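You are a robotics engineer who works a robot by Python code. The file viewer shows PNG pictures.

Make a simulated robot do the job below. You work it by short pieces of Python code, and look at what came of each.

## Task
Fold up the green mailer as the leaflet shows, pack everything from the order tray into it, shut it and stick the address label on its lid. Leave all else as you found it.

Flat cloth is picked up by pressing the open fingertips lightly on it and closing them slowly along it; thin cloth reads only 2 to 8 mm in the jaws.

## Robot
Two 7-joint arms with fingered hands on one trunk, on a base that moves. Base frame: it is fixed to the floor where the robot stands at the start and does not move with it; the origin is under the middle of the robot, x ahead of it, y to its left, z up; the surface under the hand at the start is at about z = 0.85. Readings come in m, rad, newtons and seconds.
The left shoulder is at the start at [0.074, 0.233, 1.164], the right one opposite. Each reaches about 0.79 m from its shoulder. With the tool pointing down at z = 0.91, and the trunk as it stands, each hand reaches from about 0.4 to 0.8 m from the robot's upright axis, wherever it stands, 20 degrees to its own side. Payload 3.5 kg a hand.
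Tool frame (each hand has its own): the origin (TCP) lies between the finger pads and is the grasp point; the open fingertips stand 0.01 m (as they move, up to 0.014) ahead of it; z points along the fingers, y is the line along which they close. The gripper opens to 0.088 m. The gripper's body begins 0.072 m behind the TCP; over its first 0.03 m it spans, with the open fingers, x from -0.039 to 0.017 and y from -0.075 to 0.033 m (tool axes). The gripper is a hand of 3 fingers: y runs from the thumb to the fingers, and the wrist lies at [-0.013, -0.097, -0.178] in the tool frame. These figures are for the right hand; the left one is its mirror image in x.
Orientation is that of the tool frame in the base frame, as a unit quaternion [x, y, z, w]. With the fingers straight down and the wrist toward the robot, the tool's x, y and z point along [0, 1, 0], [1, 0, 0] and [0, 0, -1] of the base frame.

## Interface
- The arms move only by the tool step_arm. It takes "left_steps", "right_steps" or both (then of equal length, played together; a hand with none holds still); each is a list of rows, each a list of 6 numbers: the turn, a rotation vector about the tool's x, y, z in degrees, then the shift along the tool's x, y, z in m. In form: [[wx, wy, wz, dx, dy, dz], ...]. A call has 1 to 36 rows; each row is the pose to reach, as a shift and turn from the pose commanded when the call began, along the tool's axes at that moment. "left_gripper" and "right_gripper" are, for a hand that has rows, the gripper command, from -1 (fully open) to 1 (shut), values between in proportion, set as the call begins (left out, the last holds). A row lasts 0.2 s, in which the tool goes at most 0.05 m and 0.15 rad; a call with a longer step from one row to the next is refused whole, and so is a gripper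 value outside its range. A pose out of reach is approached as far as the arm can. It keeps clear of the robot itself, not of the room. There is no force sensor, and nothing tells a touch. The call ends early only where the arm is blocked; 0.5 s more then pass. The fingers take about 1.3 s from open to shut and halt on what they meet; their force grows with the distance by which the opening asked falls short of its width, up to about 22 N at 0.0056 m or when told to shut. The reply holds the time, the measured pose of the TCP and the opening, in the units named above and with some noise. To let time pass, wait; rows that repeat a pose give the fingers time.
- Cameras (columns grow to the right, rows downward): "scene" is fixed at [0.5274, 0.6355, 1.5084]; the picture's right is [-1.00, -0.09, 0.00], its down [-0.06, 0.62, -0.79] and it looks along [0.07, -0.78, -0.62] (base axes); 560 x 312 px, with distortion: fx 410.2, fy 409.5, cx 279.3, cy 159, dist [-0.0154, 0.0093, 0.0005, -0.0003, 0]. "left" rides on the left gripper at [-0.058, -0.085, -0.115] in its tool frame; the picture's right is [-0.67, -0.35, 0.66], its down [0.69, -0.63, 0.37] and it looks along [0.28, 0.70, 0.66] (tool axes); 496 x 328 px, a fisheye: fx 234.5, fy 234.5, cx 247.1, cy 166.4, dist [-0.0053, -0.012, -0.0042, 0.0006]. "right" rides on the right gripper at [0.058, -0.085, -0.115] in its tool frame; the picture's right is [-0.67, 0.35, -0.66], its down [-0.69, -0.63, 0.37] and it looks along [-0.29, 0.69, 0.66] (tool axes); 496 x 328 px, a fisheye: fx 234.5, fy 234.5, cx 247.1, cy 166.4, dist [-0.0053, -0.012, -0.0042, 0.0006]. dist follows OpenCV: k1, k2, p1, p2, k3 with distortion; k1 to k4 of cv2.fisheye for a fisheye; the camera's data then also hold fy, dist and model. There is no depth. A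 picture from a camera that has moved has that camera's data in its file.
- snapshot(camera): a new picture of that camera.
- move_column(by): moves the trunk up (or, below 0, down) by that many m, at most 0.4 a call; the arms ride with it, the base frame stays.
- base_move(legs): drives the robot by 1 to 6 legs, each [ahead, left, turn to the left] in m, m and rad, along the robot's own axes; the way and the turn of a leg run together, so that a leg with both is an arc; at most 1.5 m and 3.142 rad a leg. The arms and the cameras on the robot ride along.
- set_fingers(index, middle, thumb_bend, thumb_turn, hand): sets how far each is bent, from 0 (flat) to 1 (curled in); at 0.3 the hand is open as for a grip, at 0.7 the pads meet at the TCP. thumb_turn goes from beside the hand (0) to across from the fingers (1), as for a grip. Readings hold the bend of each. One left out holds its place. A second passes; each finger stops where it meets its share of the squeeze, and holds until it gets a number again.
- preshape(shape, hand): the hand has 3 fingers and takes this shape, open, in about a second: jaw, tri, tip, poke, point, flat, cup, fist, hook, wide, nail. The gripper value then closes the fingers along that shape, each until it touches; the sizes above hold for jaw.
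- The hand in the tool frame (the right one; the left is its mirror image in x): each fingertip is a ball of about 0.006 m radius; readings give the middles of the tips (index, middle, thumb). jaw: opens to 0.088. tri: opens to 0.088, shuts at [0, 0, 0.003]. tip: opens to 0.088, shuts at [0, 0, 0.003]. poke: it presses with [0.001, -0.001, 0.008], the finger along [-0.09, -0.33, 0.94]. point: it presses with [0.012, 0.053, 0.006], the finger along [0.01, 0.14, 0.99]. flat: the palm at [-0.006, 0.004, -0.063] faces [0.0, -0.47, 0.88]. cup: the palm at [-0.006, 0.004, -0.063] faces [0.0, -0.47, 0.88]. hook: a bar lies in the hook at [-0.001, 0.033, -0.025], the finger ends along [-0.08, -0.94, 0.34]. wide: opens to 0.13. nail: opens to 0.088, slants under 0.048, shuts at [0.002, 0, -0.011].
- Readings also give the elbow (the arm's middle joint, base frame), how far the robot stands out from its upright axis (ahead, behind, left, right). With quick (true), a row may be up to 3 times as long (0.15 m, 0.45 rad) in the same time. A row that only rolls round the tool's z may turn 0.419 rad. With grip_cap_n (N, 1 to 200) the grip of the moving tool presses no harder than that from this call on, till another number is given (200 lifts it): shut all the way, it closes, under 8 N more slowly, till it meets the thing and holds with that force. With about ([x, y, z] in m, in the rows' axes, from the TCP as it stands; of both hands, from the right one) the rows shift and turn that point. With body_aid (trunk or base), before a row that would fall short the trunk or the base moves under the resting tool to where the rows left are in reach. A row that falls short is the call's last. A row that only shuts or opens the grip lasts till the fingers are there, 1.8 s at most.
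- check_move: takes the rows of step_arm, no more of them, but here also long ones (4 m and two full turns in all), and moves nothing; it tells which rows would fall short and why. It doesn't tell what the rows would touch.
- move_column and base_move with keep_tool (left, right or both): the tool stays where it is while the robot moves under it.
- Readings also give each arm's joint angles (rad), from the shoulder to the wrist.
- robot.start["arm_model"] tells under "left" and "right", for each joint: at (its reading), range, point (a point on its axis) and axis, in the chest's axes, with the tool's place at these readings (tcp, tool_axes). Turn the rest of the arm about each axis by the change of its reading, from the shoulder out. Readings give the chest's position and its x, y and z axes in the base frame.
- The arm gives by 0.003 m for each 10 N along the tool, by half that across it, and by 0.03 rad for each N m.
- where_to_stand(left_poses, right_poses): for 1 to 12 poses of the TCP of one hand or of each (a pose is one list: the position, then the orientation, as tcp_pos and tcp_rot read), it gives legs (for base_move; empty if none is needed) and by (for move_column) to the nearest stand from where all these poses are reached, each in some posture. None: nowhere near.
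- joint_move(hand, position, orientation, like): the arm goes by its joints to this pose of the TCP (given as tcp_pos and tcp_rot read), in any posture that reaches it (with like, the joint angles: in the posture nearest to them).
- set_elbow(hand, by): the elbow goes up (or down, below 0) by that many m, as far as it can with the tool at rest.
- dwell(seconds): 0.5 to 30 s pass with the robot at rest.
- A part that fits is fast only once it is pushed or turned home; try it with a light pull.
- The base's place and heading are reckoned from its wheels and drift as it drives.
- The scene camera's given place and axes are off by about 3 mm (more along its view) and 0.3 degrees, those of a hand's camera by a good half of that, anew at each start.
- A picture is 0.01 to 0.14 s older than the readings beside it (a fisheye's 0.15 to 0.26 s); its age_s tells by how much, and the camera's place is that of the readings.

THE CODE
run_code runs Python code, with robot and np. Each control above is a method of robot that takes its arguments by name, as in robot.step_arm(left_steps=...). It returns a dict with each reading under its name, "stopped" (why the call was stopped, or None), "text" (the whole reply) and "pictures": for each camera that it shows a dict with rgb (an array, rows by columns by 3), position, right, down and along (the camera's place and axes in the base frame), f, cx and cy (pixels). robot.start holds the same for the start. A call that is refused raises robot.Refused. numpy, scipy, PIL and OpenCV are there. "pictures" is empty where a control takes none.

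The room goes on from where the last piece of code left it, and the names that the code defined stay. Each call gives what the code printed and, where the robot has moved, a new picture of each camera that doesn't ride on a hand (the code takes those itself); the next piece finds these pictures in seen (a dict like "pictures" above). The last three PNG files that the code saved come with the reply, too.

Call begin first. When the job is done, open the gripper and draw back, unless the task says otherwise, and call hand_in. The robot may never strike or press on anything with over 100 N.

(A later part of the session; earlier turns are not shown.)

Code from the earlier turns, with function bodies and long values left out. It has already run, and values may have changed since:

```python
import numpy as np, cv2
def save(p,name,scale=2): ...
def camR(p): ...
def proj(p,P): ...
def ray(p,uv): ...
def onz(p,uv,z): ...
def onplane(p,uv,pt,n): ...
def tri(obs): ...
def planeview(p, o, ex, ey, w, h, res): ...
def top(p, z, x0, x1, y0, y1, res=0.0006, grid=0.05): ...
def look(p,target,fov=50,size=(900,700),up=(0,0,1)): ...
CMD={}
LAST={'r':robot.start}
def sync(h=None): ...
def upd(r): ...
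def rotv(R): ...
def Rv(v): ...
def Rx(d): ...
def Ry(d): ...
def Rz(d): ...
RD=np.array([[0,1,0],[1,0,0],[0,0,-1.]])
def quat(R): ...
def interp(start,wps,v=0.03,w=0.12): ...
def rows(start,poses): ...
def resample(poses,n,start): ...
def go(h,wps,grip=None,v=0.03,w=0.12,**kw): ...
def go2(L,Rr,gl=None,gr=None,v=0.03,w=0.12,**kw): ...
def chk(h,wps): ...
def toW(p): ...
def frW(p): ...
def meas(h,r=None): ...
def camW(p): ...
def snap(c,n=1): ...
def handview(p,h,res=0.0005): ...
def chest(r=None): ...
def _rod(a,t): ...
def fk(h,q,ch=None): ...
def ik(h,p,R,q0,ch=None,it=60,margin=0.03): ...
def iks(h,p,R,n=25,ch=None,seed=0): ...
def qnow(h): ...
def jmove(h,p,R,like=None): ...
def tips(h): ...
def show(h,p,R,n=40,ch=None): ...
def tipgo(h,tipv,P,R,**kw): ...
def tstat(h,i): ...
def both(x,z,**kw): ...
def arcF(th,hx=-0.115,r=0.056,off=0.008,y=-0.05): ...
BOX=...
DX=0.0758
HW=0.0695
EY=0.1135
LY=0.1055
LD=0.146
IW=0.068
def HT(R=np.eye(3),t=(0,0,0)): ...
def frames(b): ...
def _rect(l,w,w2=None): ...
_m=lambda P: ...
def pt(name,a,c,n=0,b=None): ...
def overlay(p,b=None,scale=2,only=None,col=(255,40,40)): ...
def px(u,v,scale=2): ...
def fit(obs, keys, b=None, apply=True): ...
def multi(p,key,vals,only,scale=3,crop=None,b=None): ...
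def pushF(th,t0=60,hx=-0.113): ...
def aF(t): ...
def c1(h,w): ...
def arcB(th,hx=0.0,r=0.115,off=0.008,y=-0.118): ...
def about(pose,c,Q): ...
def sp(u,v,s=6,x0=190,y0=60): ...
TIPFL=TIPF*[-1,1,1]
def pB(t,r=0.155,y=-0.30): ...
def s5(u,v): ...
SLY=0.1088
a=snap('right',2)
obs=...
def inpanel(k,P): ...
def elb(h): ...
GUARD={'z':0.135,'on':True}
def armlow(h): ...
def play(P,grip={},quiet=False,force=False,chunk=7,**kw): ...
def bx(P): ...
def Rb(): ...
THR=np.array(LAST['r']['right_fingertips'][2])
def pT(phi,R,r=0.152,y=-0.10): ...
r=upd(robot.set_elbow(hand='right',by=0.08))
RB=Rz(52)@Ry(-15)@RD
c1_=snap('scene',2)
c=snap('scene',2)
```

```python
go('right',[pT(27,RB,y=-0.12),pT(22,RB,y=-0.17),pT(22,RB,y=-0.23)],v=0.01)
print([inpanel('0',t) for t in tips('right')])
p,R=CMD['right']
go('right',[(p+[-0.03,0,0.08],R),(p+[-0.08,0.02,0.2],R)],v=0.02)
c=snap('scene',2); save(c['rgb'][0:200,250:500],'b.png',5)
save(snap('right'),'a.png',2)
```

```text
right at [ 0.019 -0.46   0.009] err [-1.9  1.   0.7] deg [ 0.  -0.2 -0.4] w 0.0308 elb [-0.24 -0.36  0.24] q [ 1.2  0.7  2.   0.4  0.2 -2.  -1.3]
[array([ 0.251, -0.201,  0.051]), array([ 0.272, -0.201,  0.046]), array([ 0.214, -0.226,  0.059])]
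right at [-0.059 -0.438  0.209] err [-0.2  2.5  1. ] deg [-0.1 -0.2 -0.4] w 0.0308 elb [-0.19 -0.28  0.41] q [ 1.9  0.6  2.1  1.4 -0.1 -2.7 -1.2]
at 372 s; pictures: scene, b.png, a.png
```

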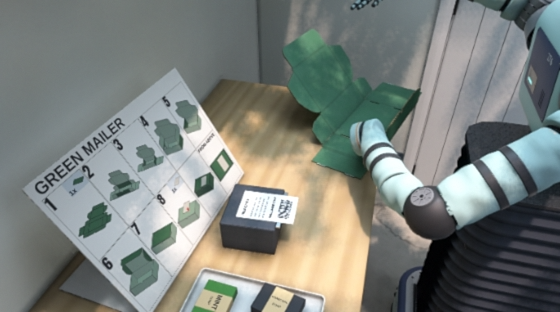

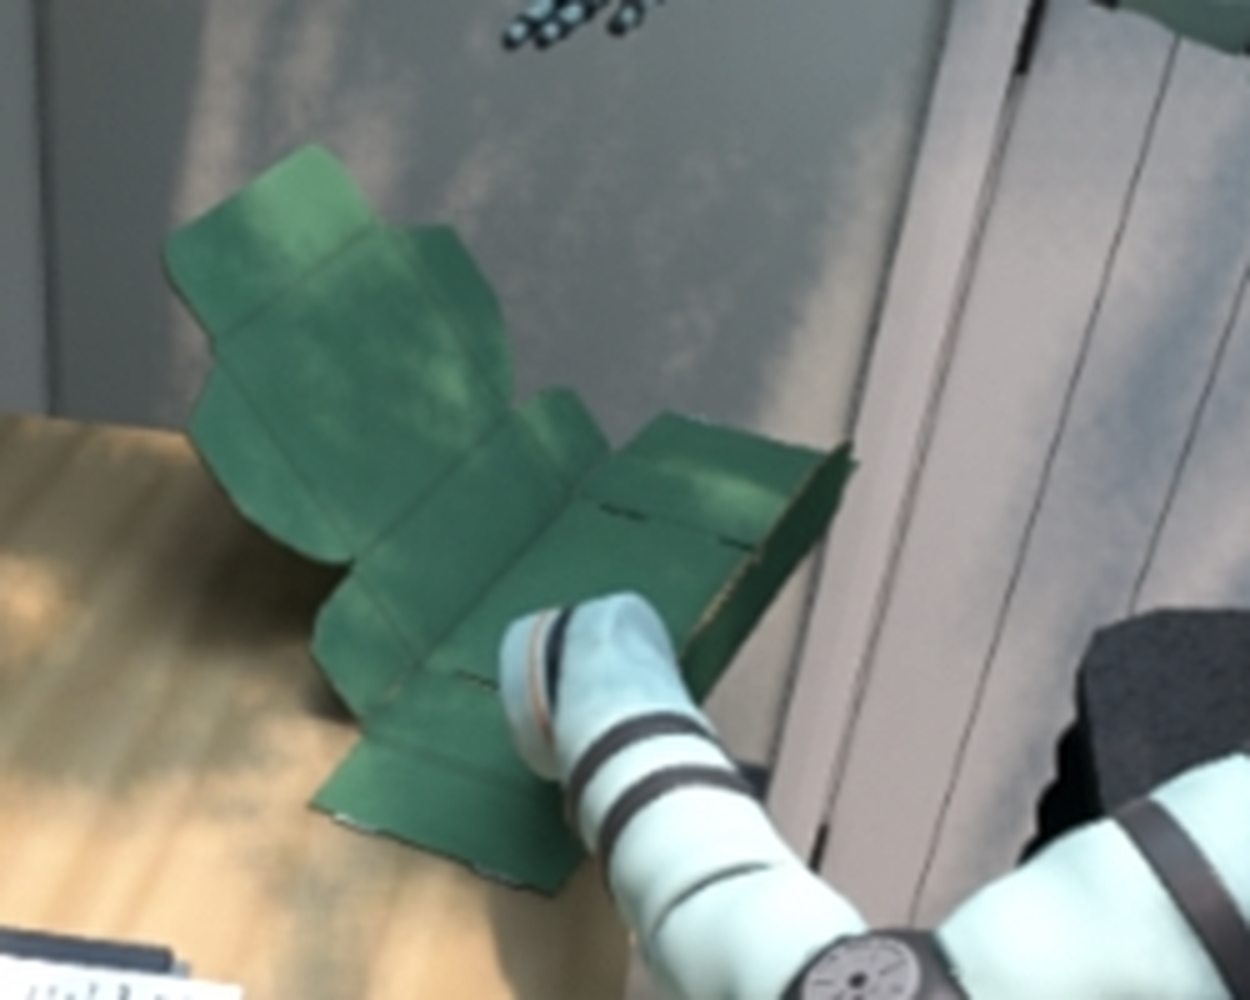

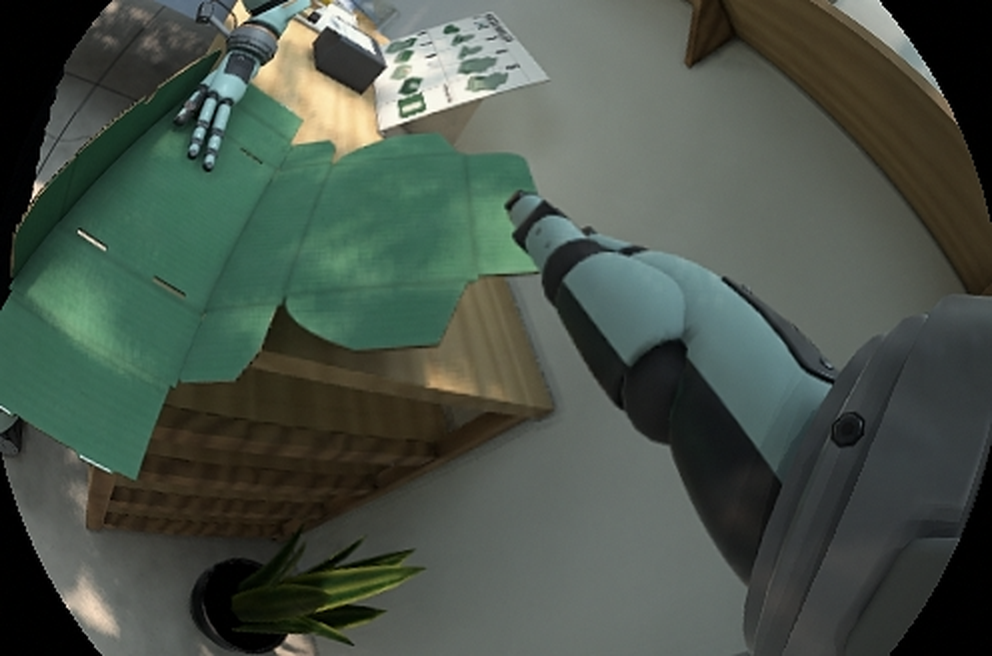

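```python
p,R=CMD['left']
go('left',[(p+[0.004,0,0.02],R),(p+[0.02,0.0,0.09],R)],v=0.008)
c=snap('scene',2); save(c['rgb'][0:200,250:500],'b.png',4)
go('left',[(np.array([-0.08,0.15,0.2]),Rz(-30)@RD)])
r=upd(robot.move_column(by=0.06)); print(r['stopped'],chest()[0])
r=upd(robot.base_move(legs=[[-0.22,0,0]])); print(r['robot x, y, heading'],r['stopped'])
upd(robot.dwell(seconds=0.5)); sync()
print(CMD['right'][0],CMD['left'][0],elb('right'))
tp=np.array([-0.27,-0.22,0.28]); tR=Rz(35)@RD
s=[x for x in iks('right',tp,tR,80) if x[0][5]>0 and x[0][2]<0 and x[0][4]<0]; s.sort(key=lambda a:abs(a[1][3][2]-0.36)); qt=s[0][0]; print(qt,s[0][1][3])
for f in np.linspace(0,1,9):
    P,R,pts,_=fk('right',qnow('right')*(1-f)+qt*f); print(P,pts[3],pts[5])
```

```text
left at [-0.095 -0.005  0.049] err [ 0.3 -1.1 -2.9] deg [0.8 0.2 0.2] w 0.0298 elb [-0.21  0.38  0.22] q [ 1.1  0.6 -1.1  1.7  1.7 -0.9 -0.1]
left at [-0.081  0.147  0.198] err [-0.8 -3.  -1.9] deg [0.8 0.3 0.2] w 0.0298 elb [-0.24  0.48  0.36] q [ 1.4  1.1 -1.1  2.2  1.6 -1.5  1.4]
None [-0.54   0.043  0.383]
[-0.2468, -0.1214, -0.166] None
[-0.28  -0.436  0.27 ] [-0.302  0.152  0.258] [-0.426 -0.282  0.484]
[ 0.881  1.254 -0.435  1.909 -2.143  1.553  2.836] [-0.554 -0.45   0.355]
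[-0.284 -0.436  0.271] [-0.429 -0.281  0.482] [-0.362 -0.553  0.417]
[-0.362 -0.585  0.286] [-0.437 -0.314  0.462] [-0.45  -0.601  0.468]
[-0.476 -0.717  0.376] [-0.449 -0.343  0.444] [-0.518 -0.605  0.539]
[-0.587 -0.762  0.564] [-0.462 -0.367  0.428] [-0.549 -0.569  0.613]
[-0.601 -0.659  0.784] [-0.477 -0.387  0.412] [-0.538 -0.506  0.667]
[-0.476 -0.45   0.885] [-0.492 -0.405  0.397] [-0.492 -0.432  0.683]
[-0.301 -0.264  0.774] [-0.51  -0.421  0.382] [-0.429 -0.363  0.652]
[-0.216 -0.192  0.522] [-0.53  -0.436  0.368] [-0.371 -0.312  0.572]
[-0.27 -0.22  0.28] [-0.554 -0.45   0.355] [-0.342 -0.286  0.458]
at 383 s; pictures: scene, b.png
```

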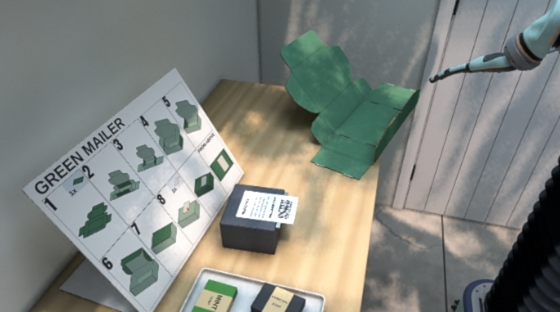

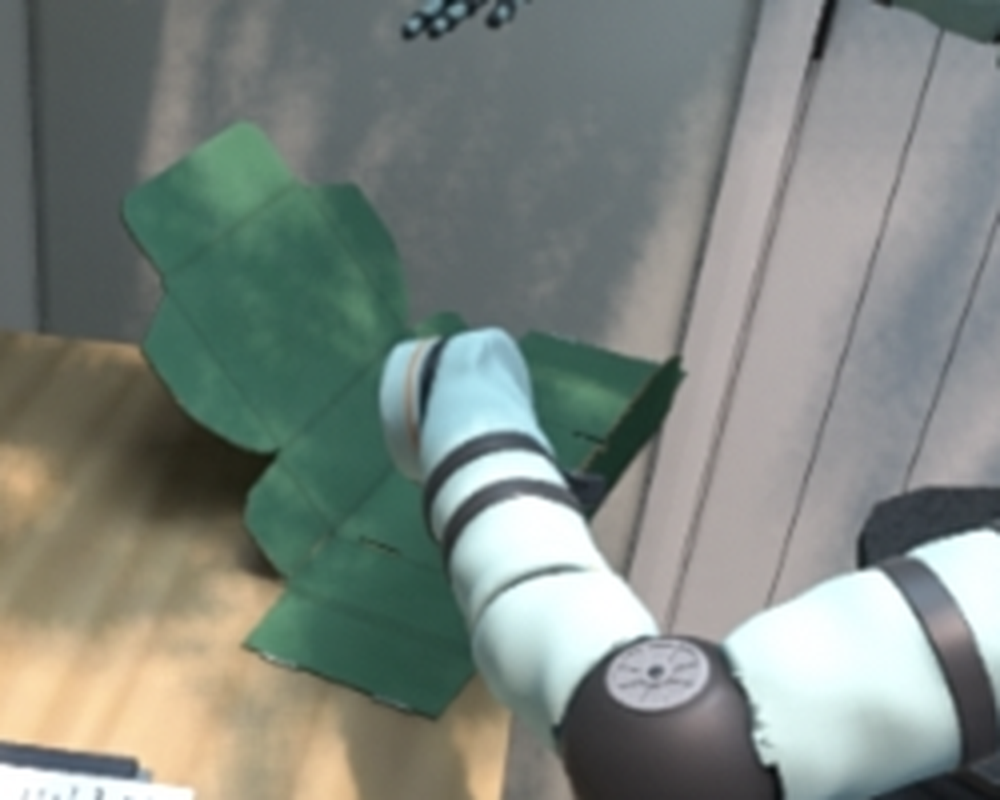

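```python
s=[x for x in iks('right',tp,tR,80) if x[0][5]<0 and x[0][2]<0 and x[0][4]>0]; s.sort(key=lambda a:abs(a[1][3][2]-0.36)); qt=s[0][0]; print(qt,s[0][1][3])
for f in np.linspace(0,1,9):
    P,R,pts,_=fk('right',qnow('right')*(1-f)+qt*f); print(P,pts[3],pts[5])
jmove('right',tp,tR,qt); print(elb('right'))
```

```text
[ 0.818  1.14  -0.294  1.906  1.901 -1.716  0.656] [-0.545 -0.439  0.324]
[-0.284 -0.436  0.271] [-0.429 -0.281  0.482] [-0.362 -0.553  0.417]
[-0.32  -0.55   0.308] [-0.435 -0.311  0.458] [-0.444 -0.598  0.461]
[-0.359 -0.632  0.387] [-0.444 -0.337  0.437] [-0.506 -0.604  0.524]
[-0.378 -0.658  0.492] [-0.456 -0.36   0.416] [-0.534 -0.574  0.591]
[-0.356 -0.616  0.585] [-0.469 -0.379  0.397] [-0.524 -0.518  0.642]
[-0.298 -0.521  0.62 ] [-0.484 -0.396  0.378] [-0.483 -0.449  0.661]
[-0.235 -0.403  0.566] [-0.501 -0.411  0.359] [-0.425 -0.381  0.635]
[-0.216 -0.296  0.436] [-0.521 -0.425  0.341] [-0.371 -0.324  0.564]
[-0.27 -0.22  0.28] [-0.545 -0.439  0.324] [-0.342 -0.286  0.458]
right at [-0.268 -0.221  0.28 ] q [ 0.826  1.175 -0.325  1.92   1.899 -1.669  0.649]
[-0.549 -0.445  0.335]
at 387 s; pictures: scene
```

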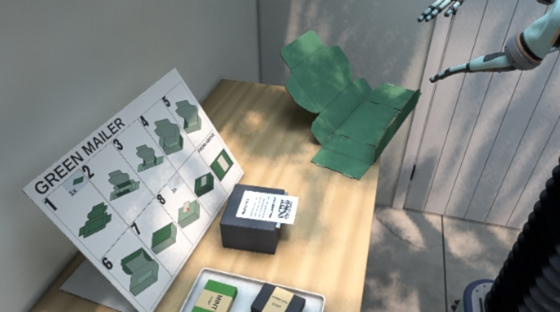

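```python
upd(robot.preshape(shape='jaw',hand='left')); upd(robot.preshape(shape='jaw',hand='right'))
r=upd(robot.base_move(legs=[[0.155,0,0]])); print(r['robot x, y, heading'],r['stopped'])
upd(robot.dwell(seconds=0.5)); sync(); print(chest()[0])
BOX.update(B=46,L=2,WR=0,F=85)
def pin(s,z,b=None,x=-DX-0.003):
    b=b or BOX; T=frames(b)['0']; return ((T@np.array([x,0.082*s,z,1]))[:3],Rz(b['yaw'])@Rx(-22*s)@RD)
go2(pin(1,0.14),pin(-1,0.14),-0.1,-0.1)
upd(robot.dwell(seconds=0.5)); sync()
save(overlay(snap('left',2)),'a.png',1); save(overlay(snap('right',2)),'b.png',1)
```

```text
[-0.0908, -0.1438, -0.172] None
[-0.604  0.043  0.385]
left at [-0.179 -0.031  0.143] err [-0.7 -0.6  2.2] deg [ 0.1 -0.   0.1] w 0.0482 elb [-0.27  0.36  0.3 ] q [ 1.2  0.6 -1.2  2.   1.  -1.3  2. ]
right at [-0.225 -0.188  0.142] err [ 0.3 -0.7  0.6] deg [ 0.2 -0.2 -0. ] w 0.0486 elb [-0.51 -0.46  0.24] q [ 0.2  1.1 -0.3  2.5  1.  -1.6  1.9]
at 396 s; pictures: scene, a.png, b.png
```

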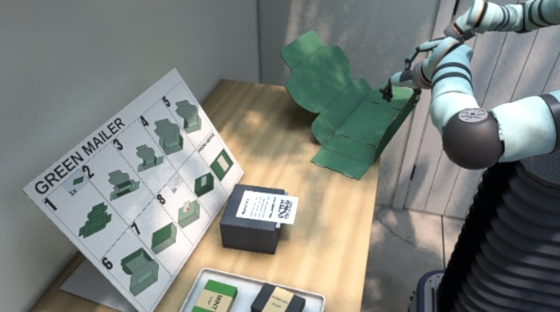

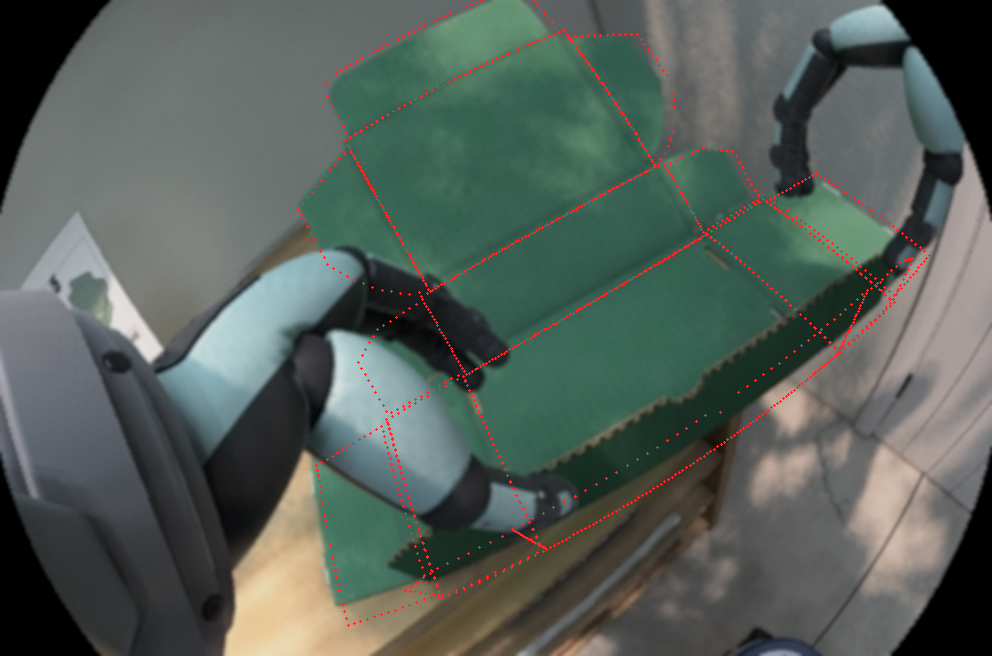

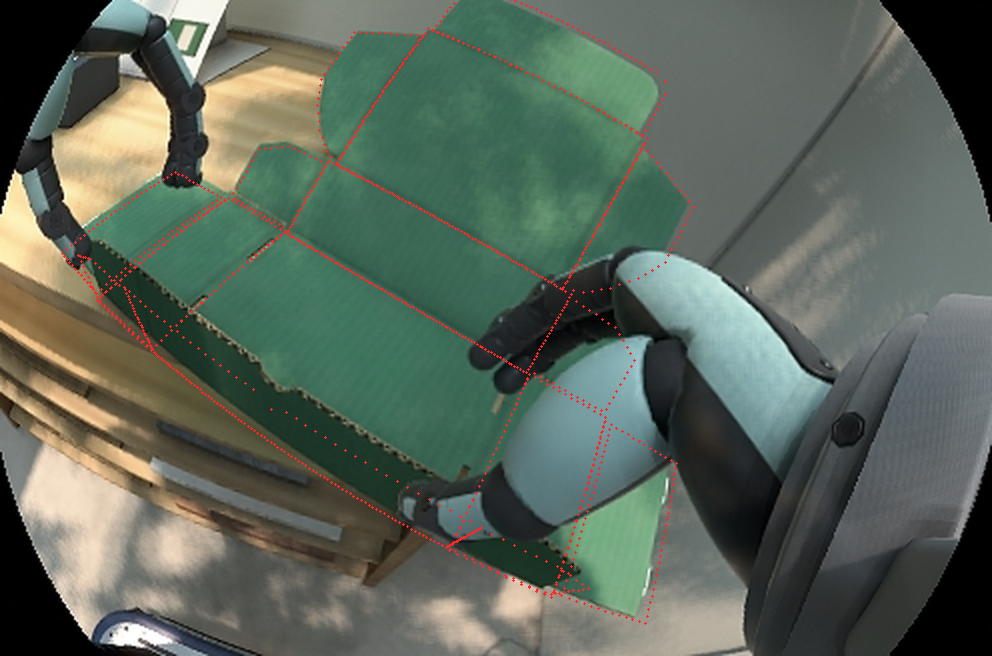

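```python
a=snap('left',2); b=snap('right',2)
print(tri([(a,px(665,402)),(b,px(256,362))]),tri([(a,px(720,362)),(b,px(300,390))]))
for P in [tri([(a,px(665,402)),(b,px(256,362))])[0],tri([(a,px(720,362)),(b,px(300,390))])[0]]: print(inpanel('0',P))
print(inpanel('0',tri([(a,px(390,565)),(b,px(88,237))])[0]))
```

```text
(array([-0.182, -0.093,  0.066]), [0.0021, 0.0021]) (array([-0.195, -0.121,  0.077]), [0.0024, 0.0024])
[-0.065  0.021  0.065]
[-0.069 -0.01   0.076]
[-0.068  0.184  0.058]
at 396 s; pictures: none, as the robot has not moved
```

```python
go2(pin(1,0.05,x=-0.071),pin(-1,0.05,x=-0.071),v=0.015)
go2([CMD['left']]*2,[CMD['right']]*2,1,1,grip_cap_n=10)
b0=dict(BOX); L=[];Rr=[]
for f in np.linspace(0.1,1,10):
    bb=dict(b0); g=min(1,f*1.5)
    bb.update(x=b0['x']+( -0.108-b0['x'])*g,y=b0['y']+(-0.01-b0['y'])*f,yaw=b0['yaw']*(1-g))
    L.append(pin(1,0.051,bb,x=-0.071)); Rr.append(pin(-1,0.051,bb,x=-0.071))
go2(L,Rr,v=0.01); BOX.update(bb)
save(overlay(snap('left',2)),'a.png',1); save(overlay(snap('right',2)),'b.png',1)
```

```text
left at [-0.172 -0.033  0.052] err [-1.1 -0.7  0.8] deg [ 0.1 -0.   0.1] w 0.0482 elb [-0.29  0.35  0.25] q [ 1.1  0.5 -1.3  1.8  0.8 -1.2  1.9]
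right at [-0.221 -0.189  0.049] err [-3.1  0.5 -1.8] deg [ 0.2 -0.2 -0. ] w 0.0486 elb [-0.55 -0.43  0.19] q [ 0.   1.  -0.4  2.3  0.7 -1.3  1.7]
left at [-0.172 -0.033  0.052] err [-1.1 -0.8  0.8] deg [ 0.1 -0.   0.1] w 0.0 elb [-0.29  0.35  0.25] q [ 1.1  0.5 -1.3  1.8  0.8 -1.2  1.9]
right at [-0.22  -0.189  0.049] err [-2.8  0.7 -1.7] deg [ 0.2 -0.2 -0. ] w 0.0 elb [-0.55 -0.43  0.19] q [ 0.   0.9 -0.4  2.3  0.7 -1.3  1.7]
left at [-0.179  0.072  0.05 ] err [-0.1 -0.3 -1.8] deg [-0.3 -0.2 -0.2] w 0.0 elb [-0.33  0.43  0.24] q [ 0.9  0.7 -1.3  2.1  0.7 -1.4  2.1]
right at [-0.18  -0.092  0.051] err [-1.2 -0.1 -1.5] deg [-0.4  0.4 -0.1] w 0.0 elb [-0.46 -0.39  0.17] q [ 0.3  0.8 -0.6  2.1  0.8 -1.3  1.5]
at 406 s; pictures: scene, a.png, b.png
```

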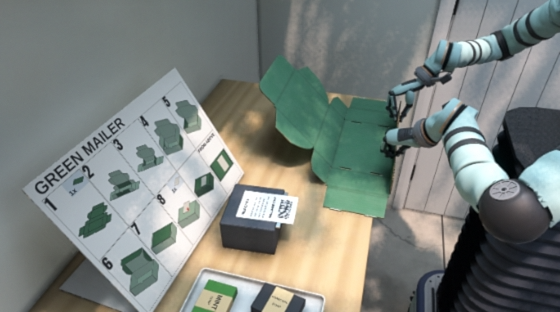

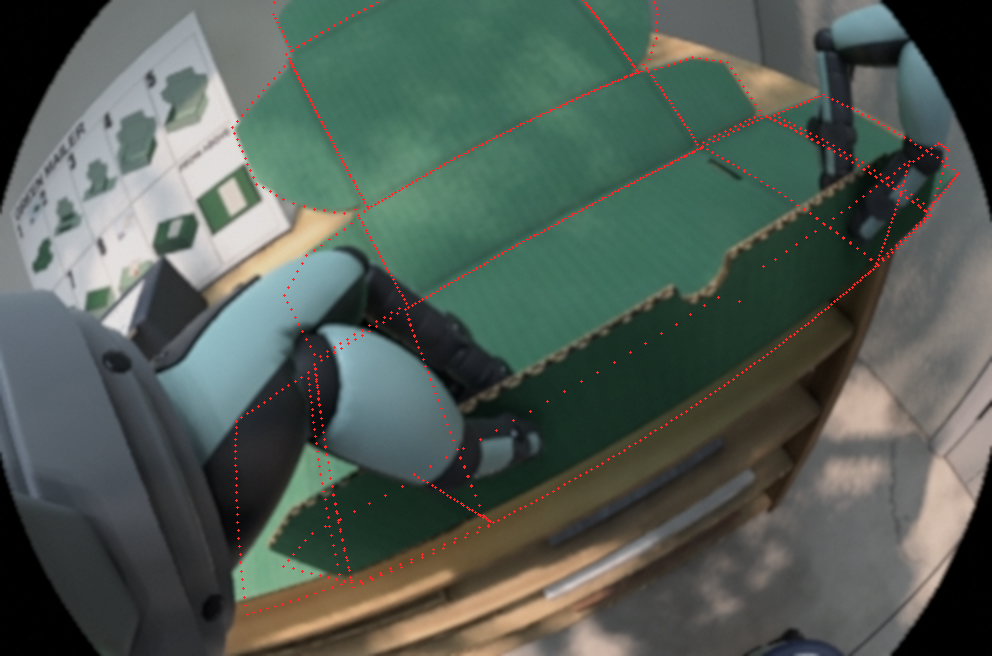

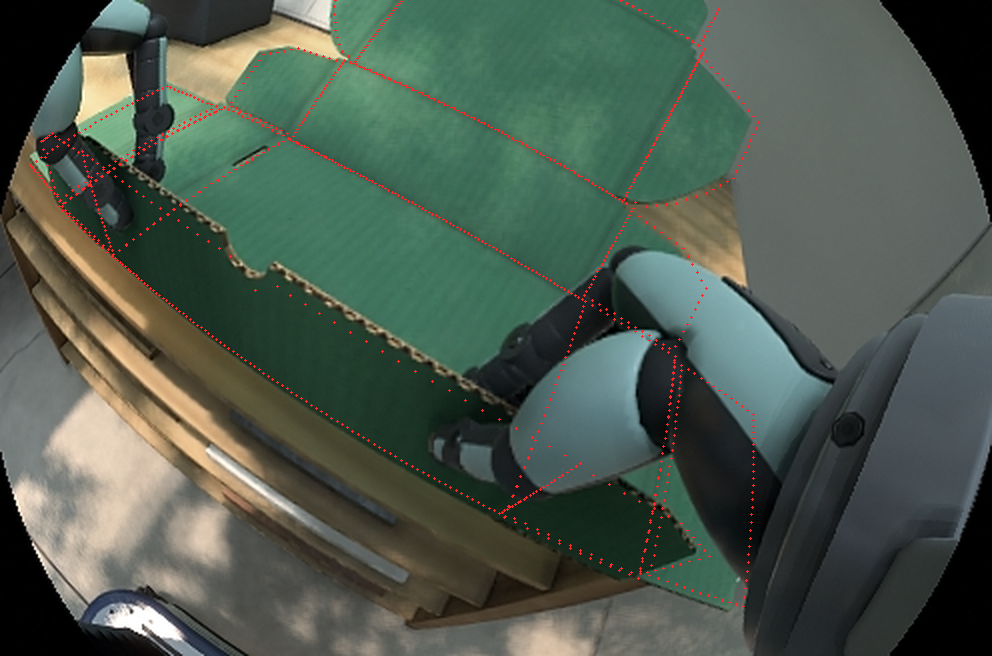

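```python
go2([CMD['left']]*2,[CMD['right']]*2,0,0,grip_cap_n=200,quiet=True)
go2([pin(1,0.13,x=-0.071),(np.array([-0.16,0.16,0.2]),Rz(-40)@RD)],[pin(-1,0.13,x=-0.071),(np.array([-0.16,-0.2,0.2]),Rz(40)@RD)])
r=upd(robot.base_move(legs=[[0.06,0,0]])); r=upd(robot.move_column(by=-0.06))
for h in ['left','right']:
    upd(robot.preshape(shape='flat',hand=h)); upd(robot.set_fingers(index=0,middle=0,hand=h))
sync(); print(chest()[0],CMD['left'][0],CMD['right'][0]); THR=np.array(LAST['r']['right_fingertips'][2]); print(THR)
a=snap('left',2); b=snap('right',2); save(overlay(a),'a.png',1); save(top(b,0.002,-0.22,0.1,-0.32,0.3,0.0005),'b.png',1)
RB=Rz(55)@Ry(-12)@RD
def pT(phi,R,r=0.142,y=-0.09):
    t=np.radians(phi); return (bx([DX+r*np.cos(t),y,r*np.sin(t)])-R@THR,R)
print(c1('right',[pT(60,RB,y=-0.24),pT(33,RB,y=-0.22),pT(33,RB)]+[pT(t,RB) for t in range(45,140,15)]))
```

```text
left at [-0.158  0.158  0.2  ] err [ 1.7 -2.  -0.5] deg [-0.3 -0.  -0.2] w 0.0423 elb [-0.33  0.5   0.39] q [ 1.3  1.2 -1.2  2.2  1.5 -1.2  1. ]
right at [-0.161 -0.198  0.197] err [-1.   2.3 -2.7] deg [-0.2  0.3 -0. ] w 0.043 elb [-0.43 -0.46  0.31] q [ 0.6  1.2 -0.4  2.1  1.7 -1.4  0.6]
[-0.529  0.044  0.327] [-0.099  0.157  0.138] [-0.102 -0.198  0.136]
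[ 0.034  0.047 -0.039]
every row is in reach
at 418 s; pictures: scene, a.png, b.png
```

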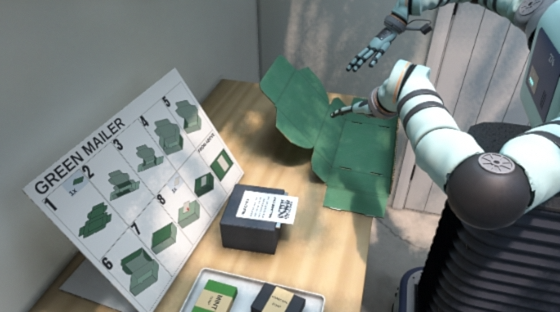

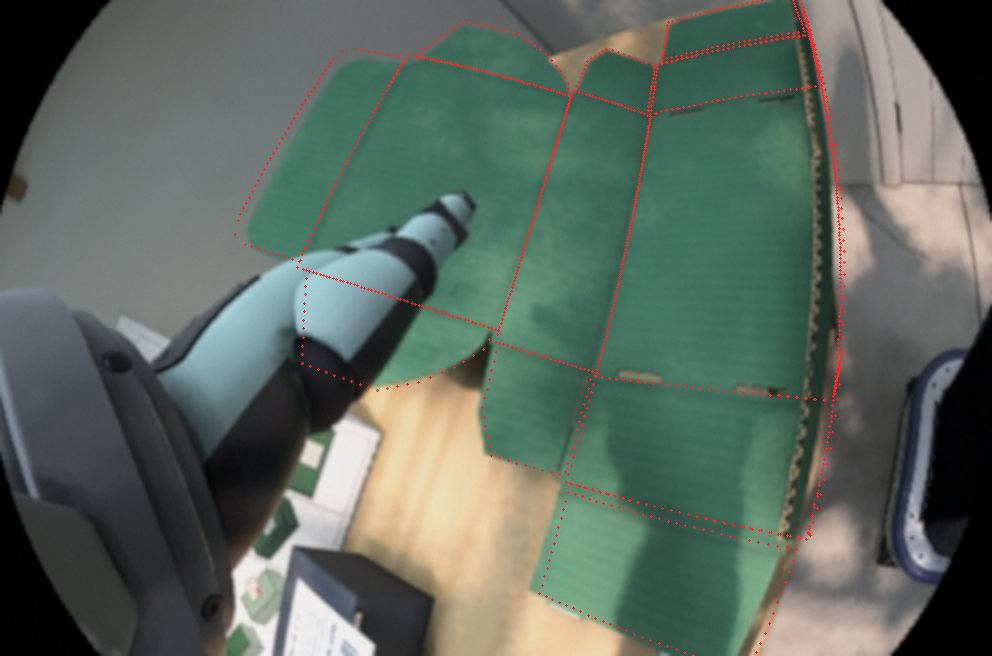

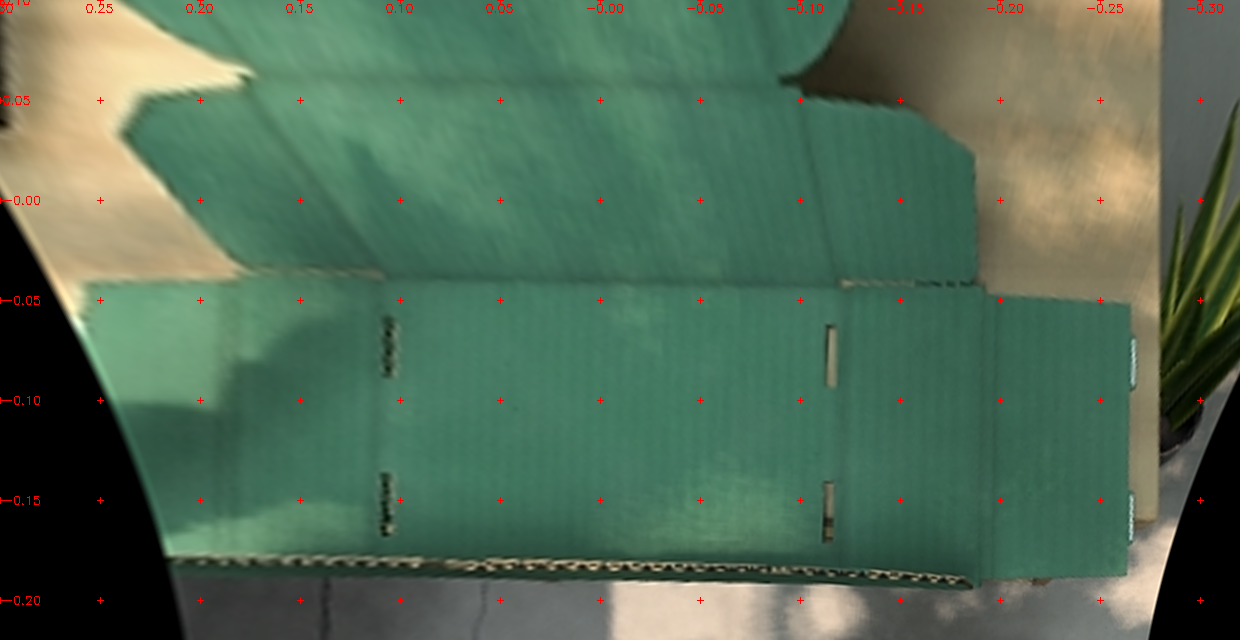

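```python
BOX.update(x=-0.110,y=-0.007,yaw=-0.7,F=93)
RH=Rz(-86)@Ry(-13)@RD
def holdL(P,R=None,z=0.0):
    R=RH if R is None else R
    go('left',[(bx([P[0],P[1],0.11])-R@TIPFL,R),(bx([P[0],P[1],0.04])-R@TIPFL,R)],quiet=True); upd(robot.dwell(seconds=0.5)); sync('left')
    go('left',[(bx([P[0],P[1],z-0.001])-R@TIPFL,R)],v=0.008); print('hold',tstat('left',1))
holdL((0.003,0.08))
go('right',[pT(60,RB,y=-0.24),pT(33,RB,y=-0.22)]); upd(robot.dwell(seconds=0.5)); sync('right')
go('right',[pT(33,RB)]+[pT(t,RB) for t in range(40,101,10)],v=0.012)
c=snap('scene',2); save(c['rgb'][20:220,250:450],'b.png',4)
save(snap('right'),'a.png',2)
```

```text
left at [-0.12   0.155 -0.035] err [ 1.3 -0.7  0.5] deg [-0.8 -0.3 -0.2] w 0.032 elb [-0.31  0.49  0.19] q [ 0.7  1.  -1.   1.8  2.  -0.8 -0.8]
hold (array([-105.6,   71.1,    6.8]), [0.0088, 0.0922, -0.0206], array([ 1.3, -0.7,  0.5]), array([-0.8, -0.3, -0.2]))
right at [ 0.088 -0.279  0.033] err [0.1 0.9 2.2] deg [-0.  -0.2  0.1] w 0.0302 elb [-0.27 -0.38  0.21] q [ 0.9  0.9 -0.5  0.9  2.2 -1.3 -0.8]
right at [-0.051 -0.15   0.096] err [ 2.7 -2.6  3. ] deg [ 0.2  0.  -0. ] w 0.0301 elb [-0.34 -0.45  0.25] q [ 0.7  1.2 -0.7  2.   1.7 -0.9  0. ]
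at 436 s; pictures: scene, b.png, a.png
```

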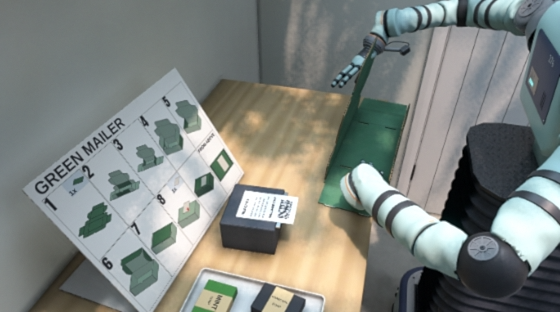

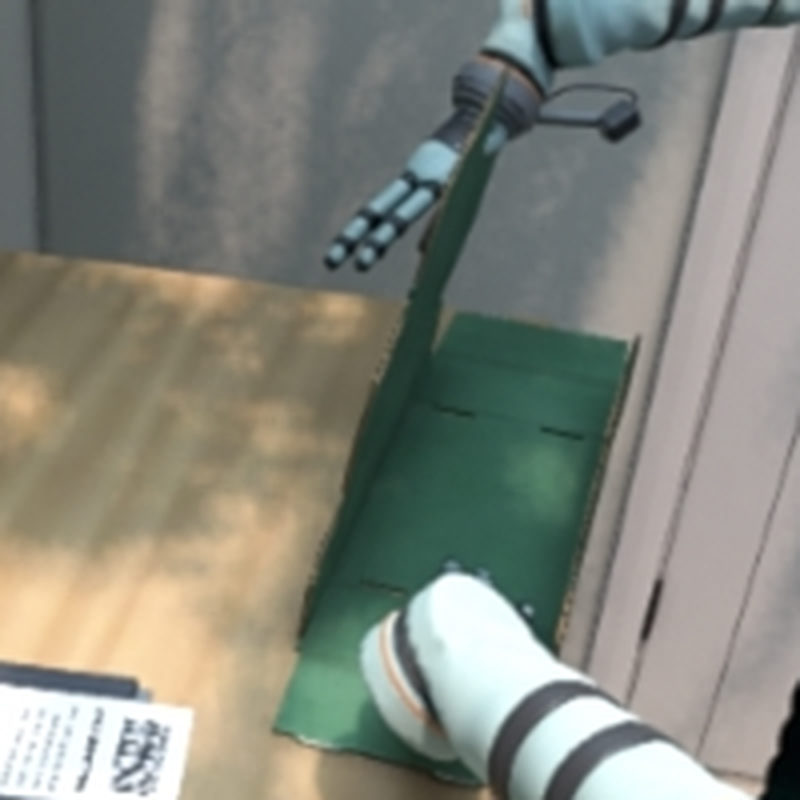

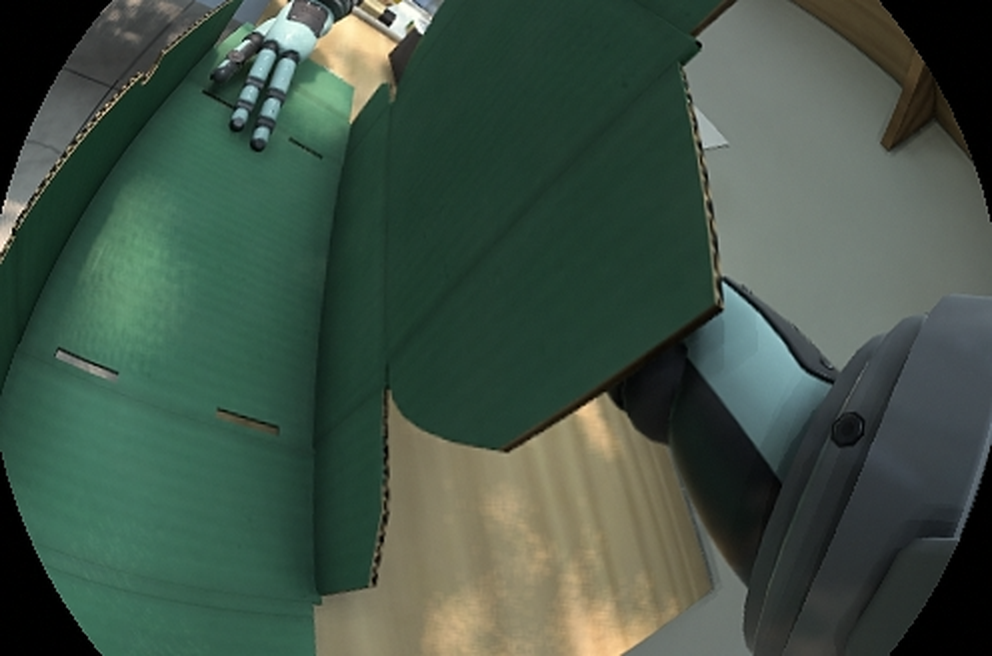

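```python
a=snap('right')
BOX.update(B=100,L=10,WR=10)
obs=[(a,'0',(-0.0545,-SLY),px(55,353)),(a,'0',(-0.0245,-SLY),px(118,377)),(a,'0',(0.0245,-SLY),px(217,413)),(a,'0',(0.0545,-SLY),px(279,431)),(a,'0',(0.0545,SLY),px(322,158)),(a,'0',(0.0245,SLY),px(289,139)),
 (a,'BR',(0.07,0.051),px(374,585)),(a,'WR',(0.061,0.062),px(507,449)),(a,'WR',(0.061,0.116),px(720,308)),(a,'L',(LD,-LY),px(683,63)),(a,'B',(HW,-LY),px(388,372))]
fit(obs,['x','y','yaw','B','L','WR'])
go('right',[pT(t,RB) for t in [107,114,121,128]],v=0.01)
BOX.update(B=120)
c=snap('scene',2); save(multi(c,'B',[110,120,130],['0','B','BL','BR'],4,(280,20,480,240)),'b.png',1)
save(multi(snap('right'),'B',[110,120,130],['0','B','BL','BR'],2),'a.png',1)
```

```text
{'x': -0.1231, 'y': -0.0053, 'yaw': -5.6435, 'B': 94.5557, 'L': 4.3286, 'WR': 5.7089} res [ 2.2 -1.4  0.1 -1.3  1.  -1.7 -0.2 -1.9 -0.8  0.6 -0.5  0.9  1.4 -1.5 -1.3  2.2 -1.1  2.6  8.8 -7.4  1.1 -3.8]
right at [-0.137 -0.146  0.066] err [ 0.3 -1.8  0.5] deg [ 0.2  0.  -0.1] w 0.0286 elb [-0.4  -0.48  0.25] q [ 0.5  1.3 -0.6  2.3  1.4 -0.8  0.2]
at 439 s; pictures: scene, b.png, a.png
```

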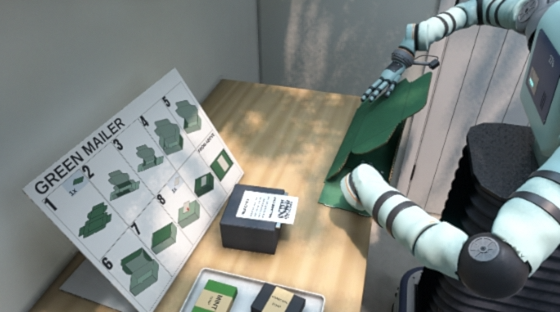

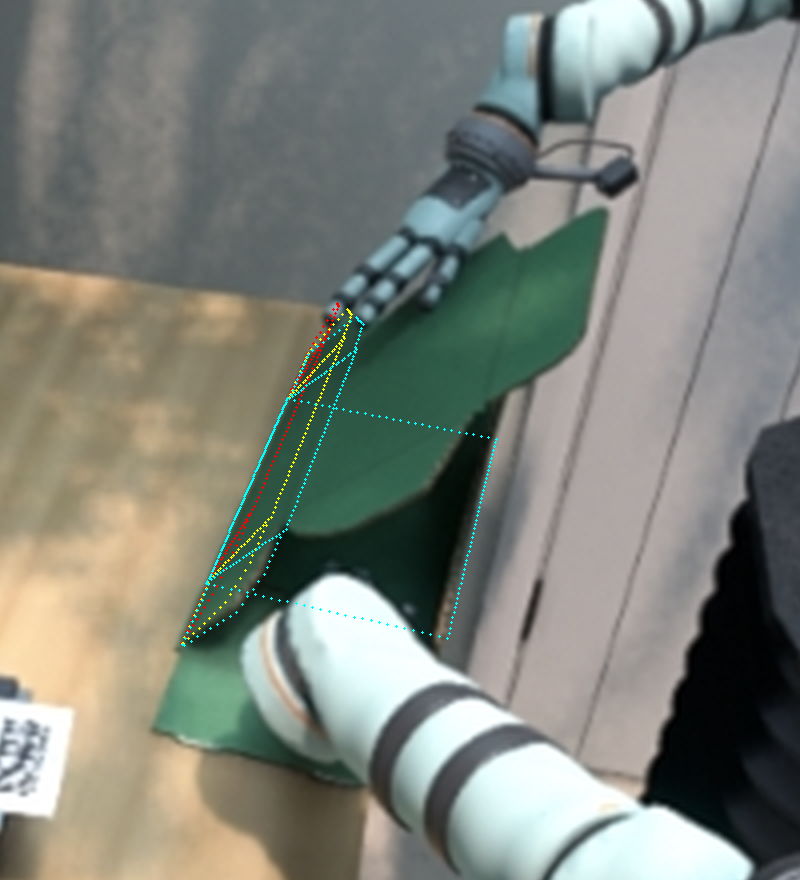

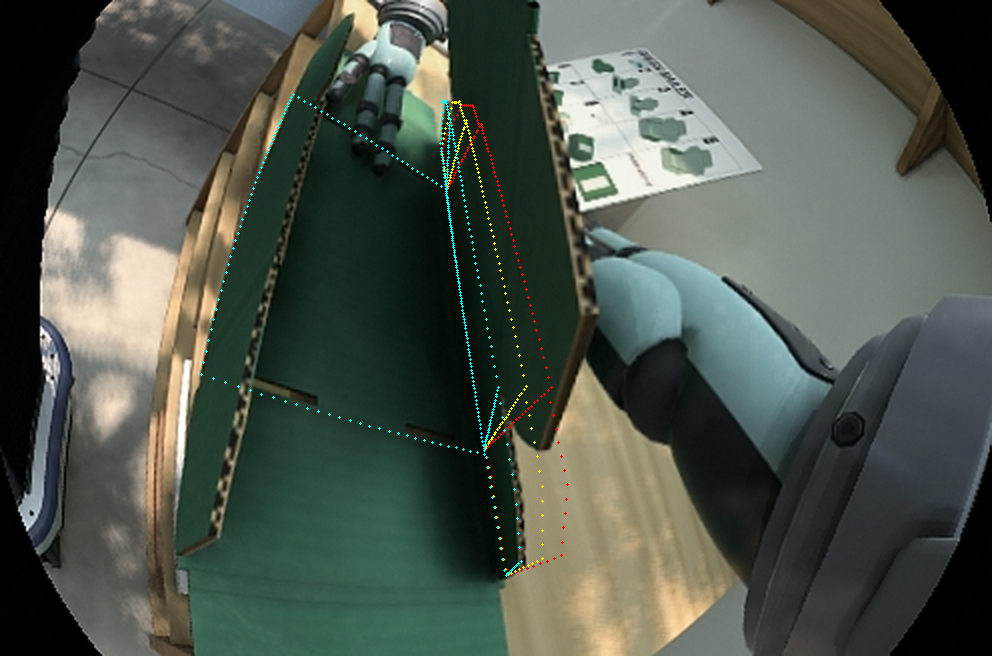

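```python
go('right',[pT(t,RB) for t in [120,110,100,90,80,70]]+[pT(65,RB,y=-0.22)],v=0.012)
upd(robot.dwell(seconds=1))
go('right',[(np.array([-0.12,-0.26,0.2]),Rz(50)@RD)])
BOX.update(B=90,L=0,WR=0)
c=snap('scene',2); save(multi(c,'B',[80,90,100],['0','B','BL','BR','L','T'],4,(280,0,480,240)),'b.png',1)
a=snap('right'); save(overlay(a),'a.png',1)
```

```text
right at [-0.003 -0.289  0.081] err [ 1.3 -1.3 -0.6] deg [ 0.1 -0.1 -0. ] w 0.0296 elb [-0.35 -0.46  0.24] q [ 0.7  1.2 -0.5  1.5  2.2 -1.1 -0.6]
right at [-0.12  -0.262  0.2  ] err [-0.4 -1.5  0.2] deg [-0.1  0.   0. ] w 0.0296 elb [-0.42 -0.49  0.38] q [ 0.7  1.7 -0.4  2.1  2.2 -1.1 -0. ]
at 450 s; pictures: scene, b.png, a.png
```

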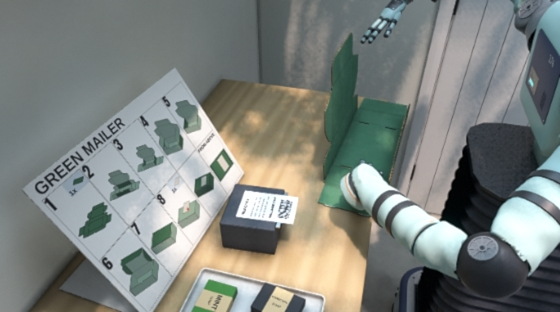

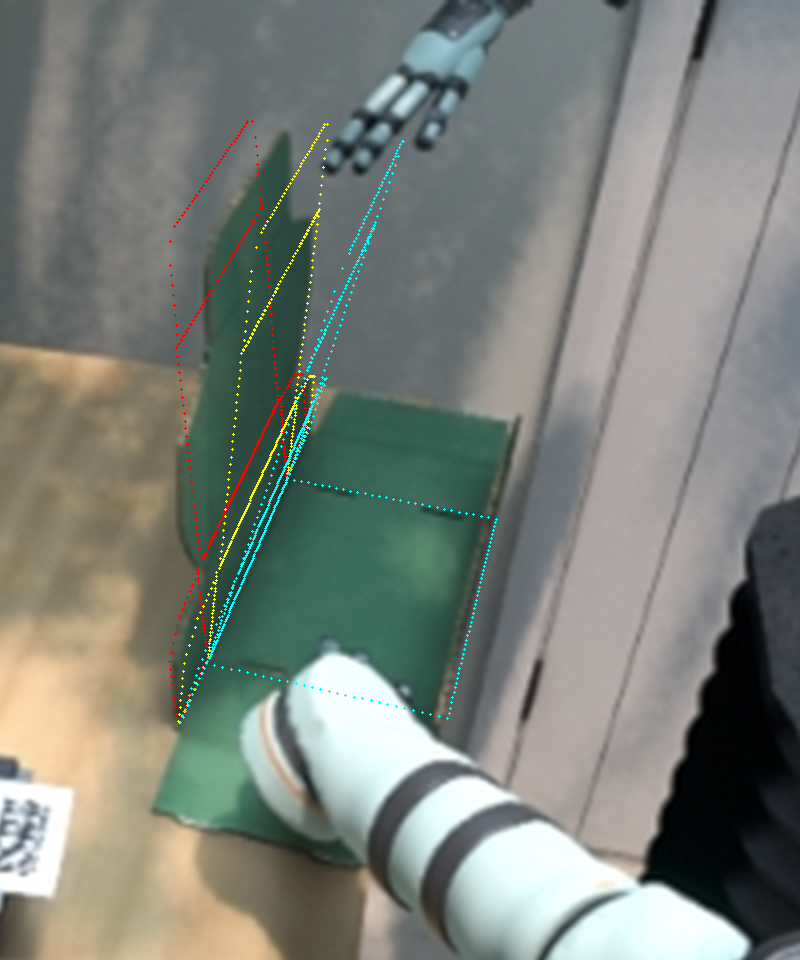

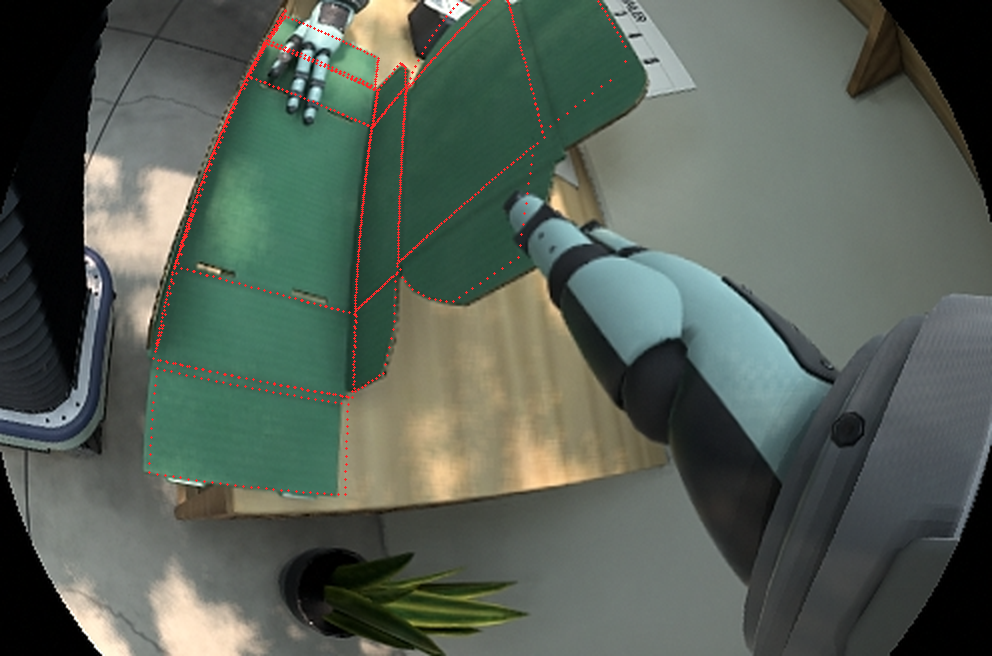

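```python
obs=[(a,'0',(-0.0545,-SLY),px(196,265)),(a,'0',(-0.0245,-SLY),px(235,275)),(a,'0',(0.0245,-SLY),px(292,293)),(a,'0',(0.0545,-SLY),px(327,303)),(a,'0',(0.0545,SLY),px(358,121)),
 (a,'IR',(IW,0.0698),px(338,494)),(a,'IR',(IW,-0.0698),px(144,470)),(a,'BR',(0.07,0.051),px(386,375)),(a,'WR',(0.061,0.062),px(466,304)),(a,'L',(LD,-LY),px(565,150))]
fit(obs,['x','y','yaw','B','L','WR'])
p,R=CMD['left']; go('left',[(p+[0,0,0.02],R),(p+[0,0.01,0.13],R)],v=0.015,quiet=True)
upd(robot.preshape(shape='jaw',hand='left'))
def holdJ(h,P,yaw=None,z=0.008,look_=True):
    s=1 if h=='left' else -1
    R=Rb()@Rz(-80*s if yaw is None else yaw)@RD
    go(h,[(bx([P[0],P[1],0.12]),R),(bx([P[0],P[1],0.04]),R)],quiet=True); upd(robot.dwell(seconds=0.5)); sync(h)
    go(h,[(np.r_[bx([P[0],P[1],0])[:2],z],R)],v=0.008); print('hold',tips(h)[:,2])
holdJ('left',(0.012,0.05))
for k in range(3): r=upd(robot.set_fingers(index=0,middle=1,thumb_bend=0,thumb_turn=0,hand='right'))
print(r['right_fingertips']); sync('right')
a=snap('right'); save(overlay(a),'a.png',1); save(overlay(snap('left')),'b.png',1)
```

```text
{'x': -0.1253, 'y': -0.0053, 'yaw': -6.1273, 'B': 83.5595, 'L': 2.0253, 'WR': -0.2354} res [ 1.5 -0.8  0.2 -0.7  0.9 -1.5  0.5 -1.7 -2.6  1.2  0.7  0.6 -0.6  0.3 -0.2 -0.1 -0.6  1.7 -1.2  1.4]
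left at [-0.109  0.044  0.011] err [-0.9  0.8  2.6] deg [-0.6 -0.2  0.2] w 0.0812 elb [-0.21  0.41  0.23] q [ 1.2  0.7 -1.3  1.8  1.7 -1.  -0.1]
hold [0.01  0.008 0.009]
[[0.009, 0.0804, -0.0208], [-0.0085, -0.0066, -0.0475], [0.0896, -0.0372, -0.074]]
at 465 s; pictures: scene, a.png, b.png
```

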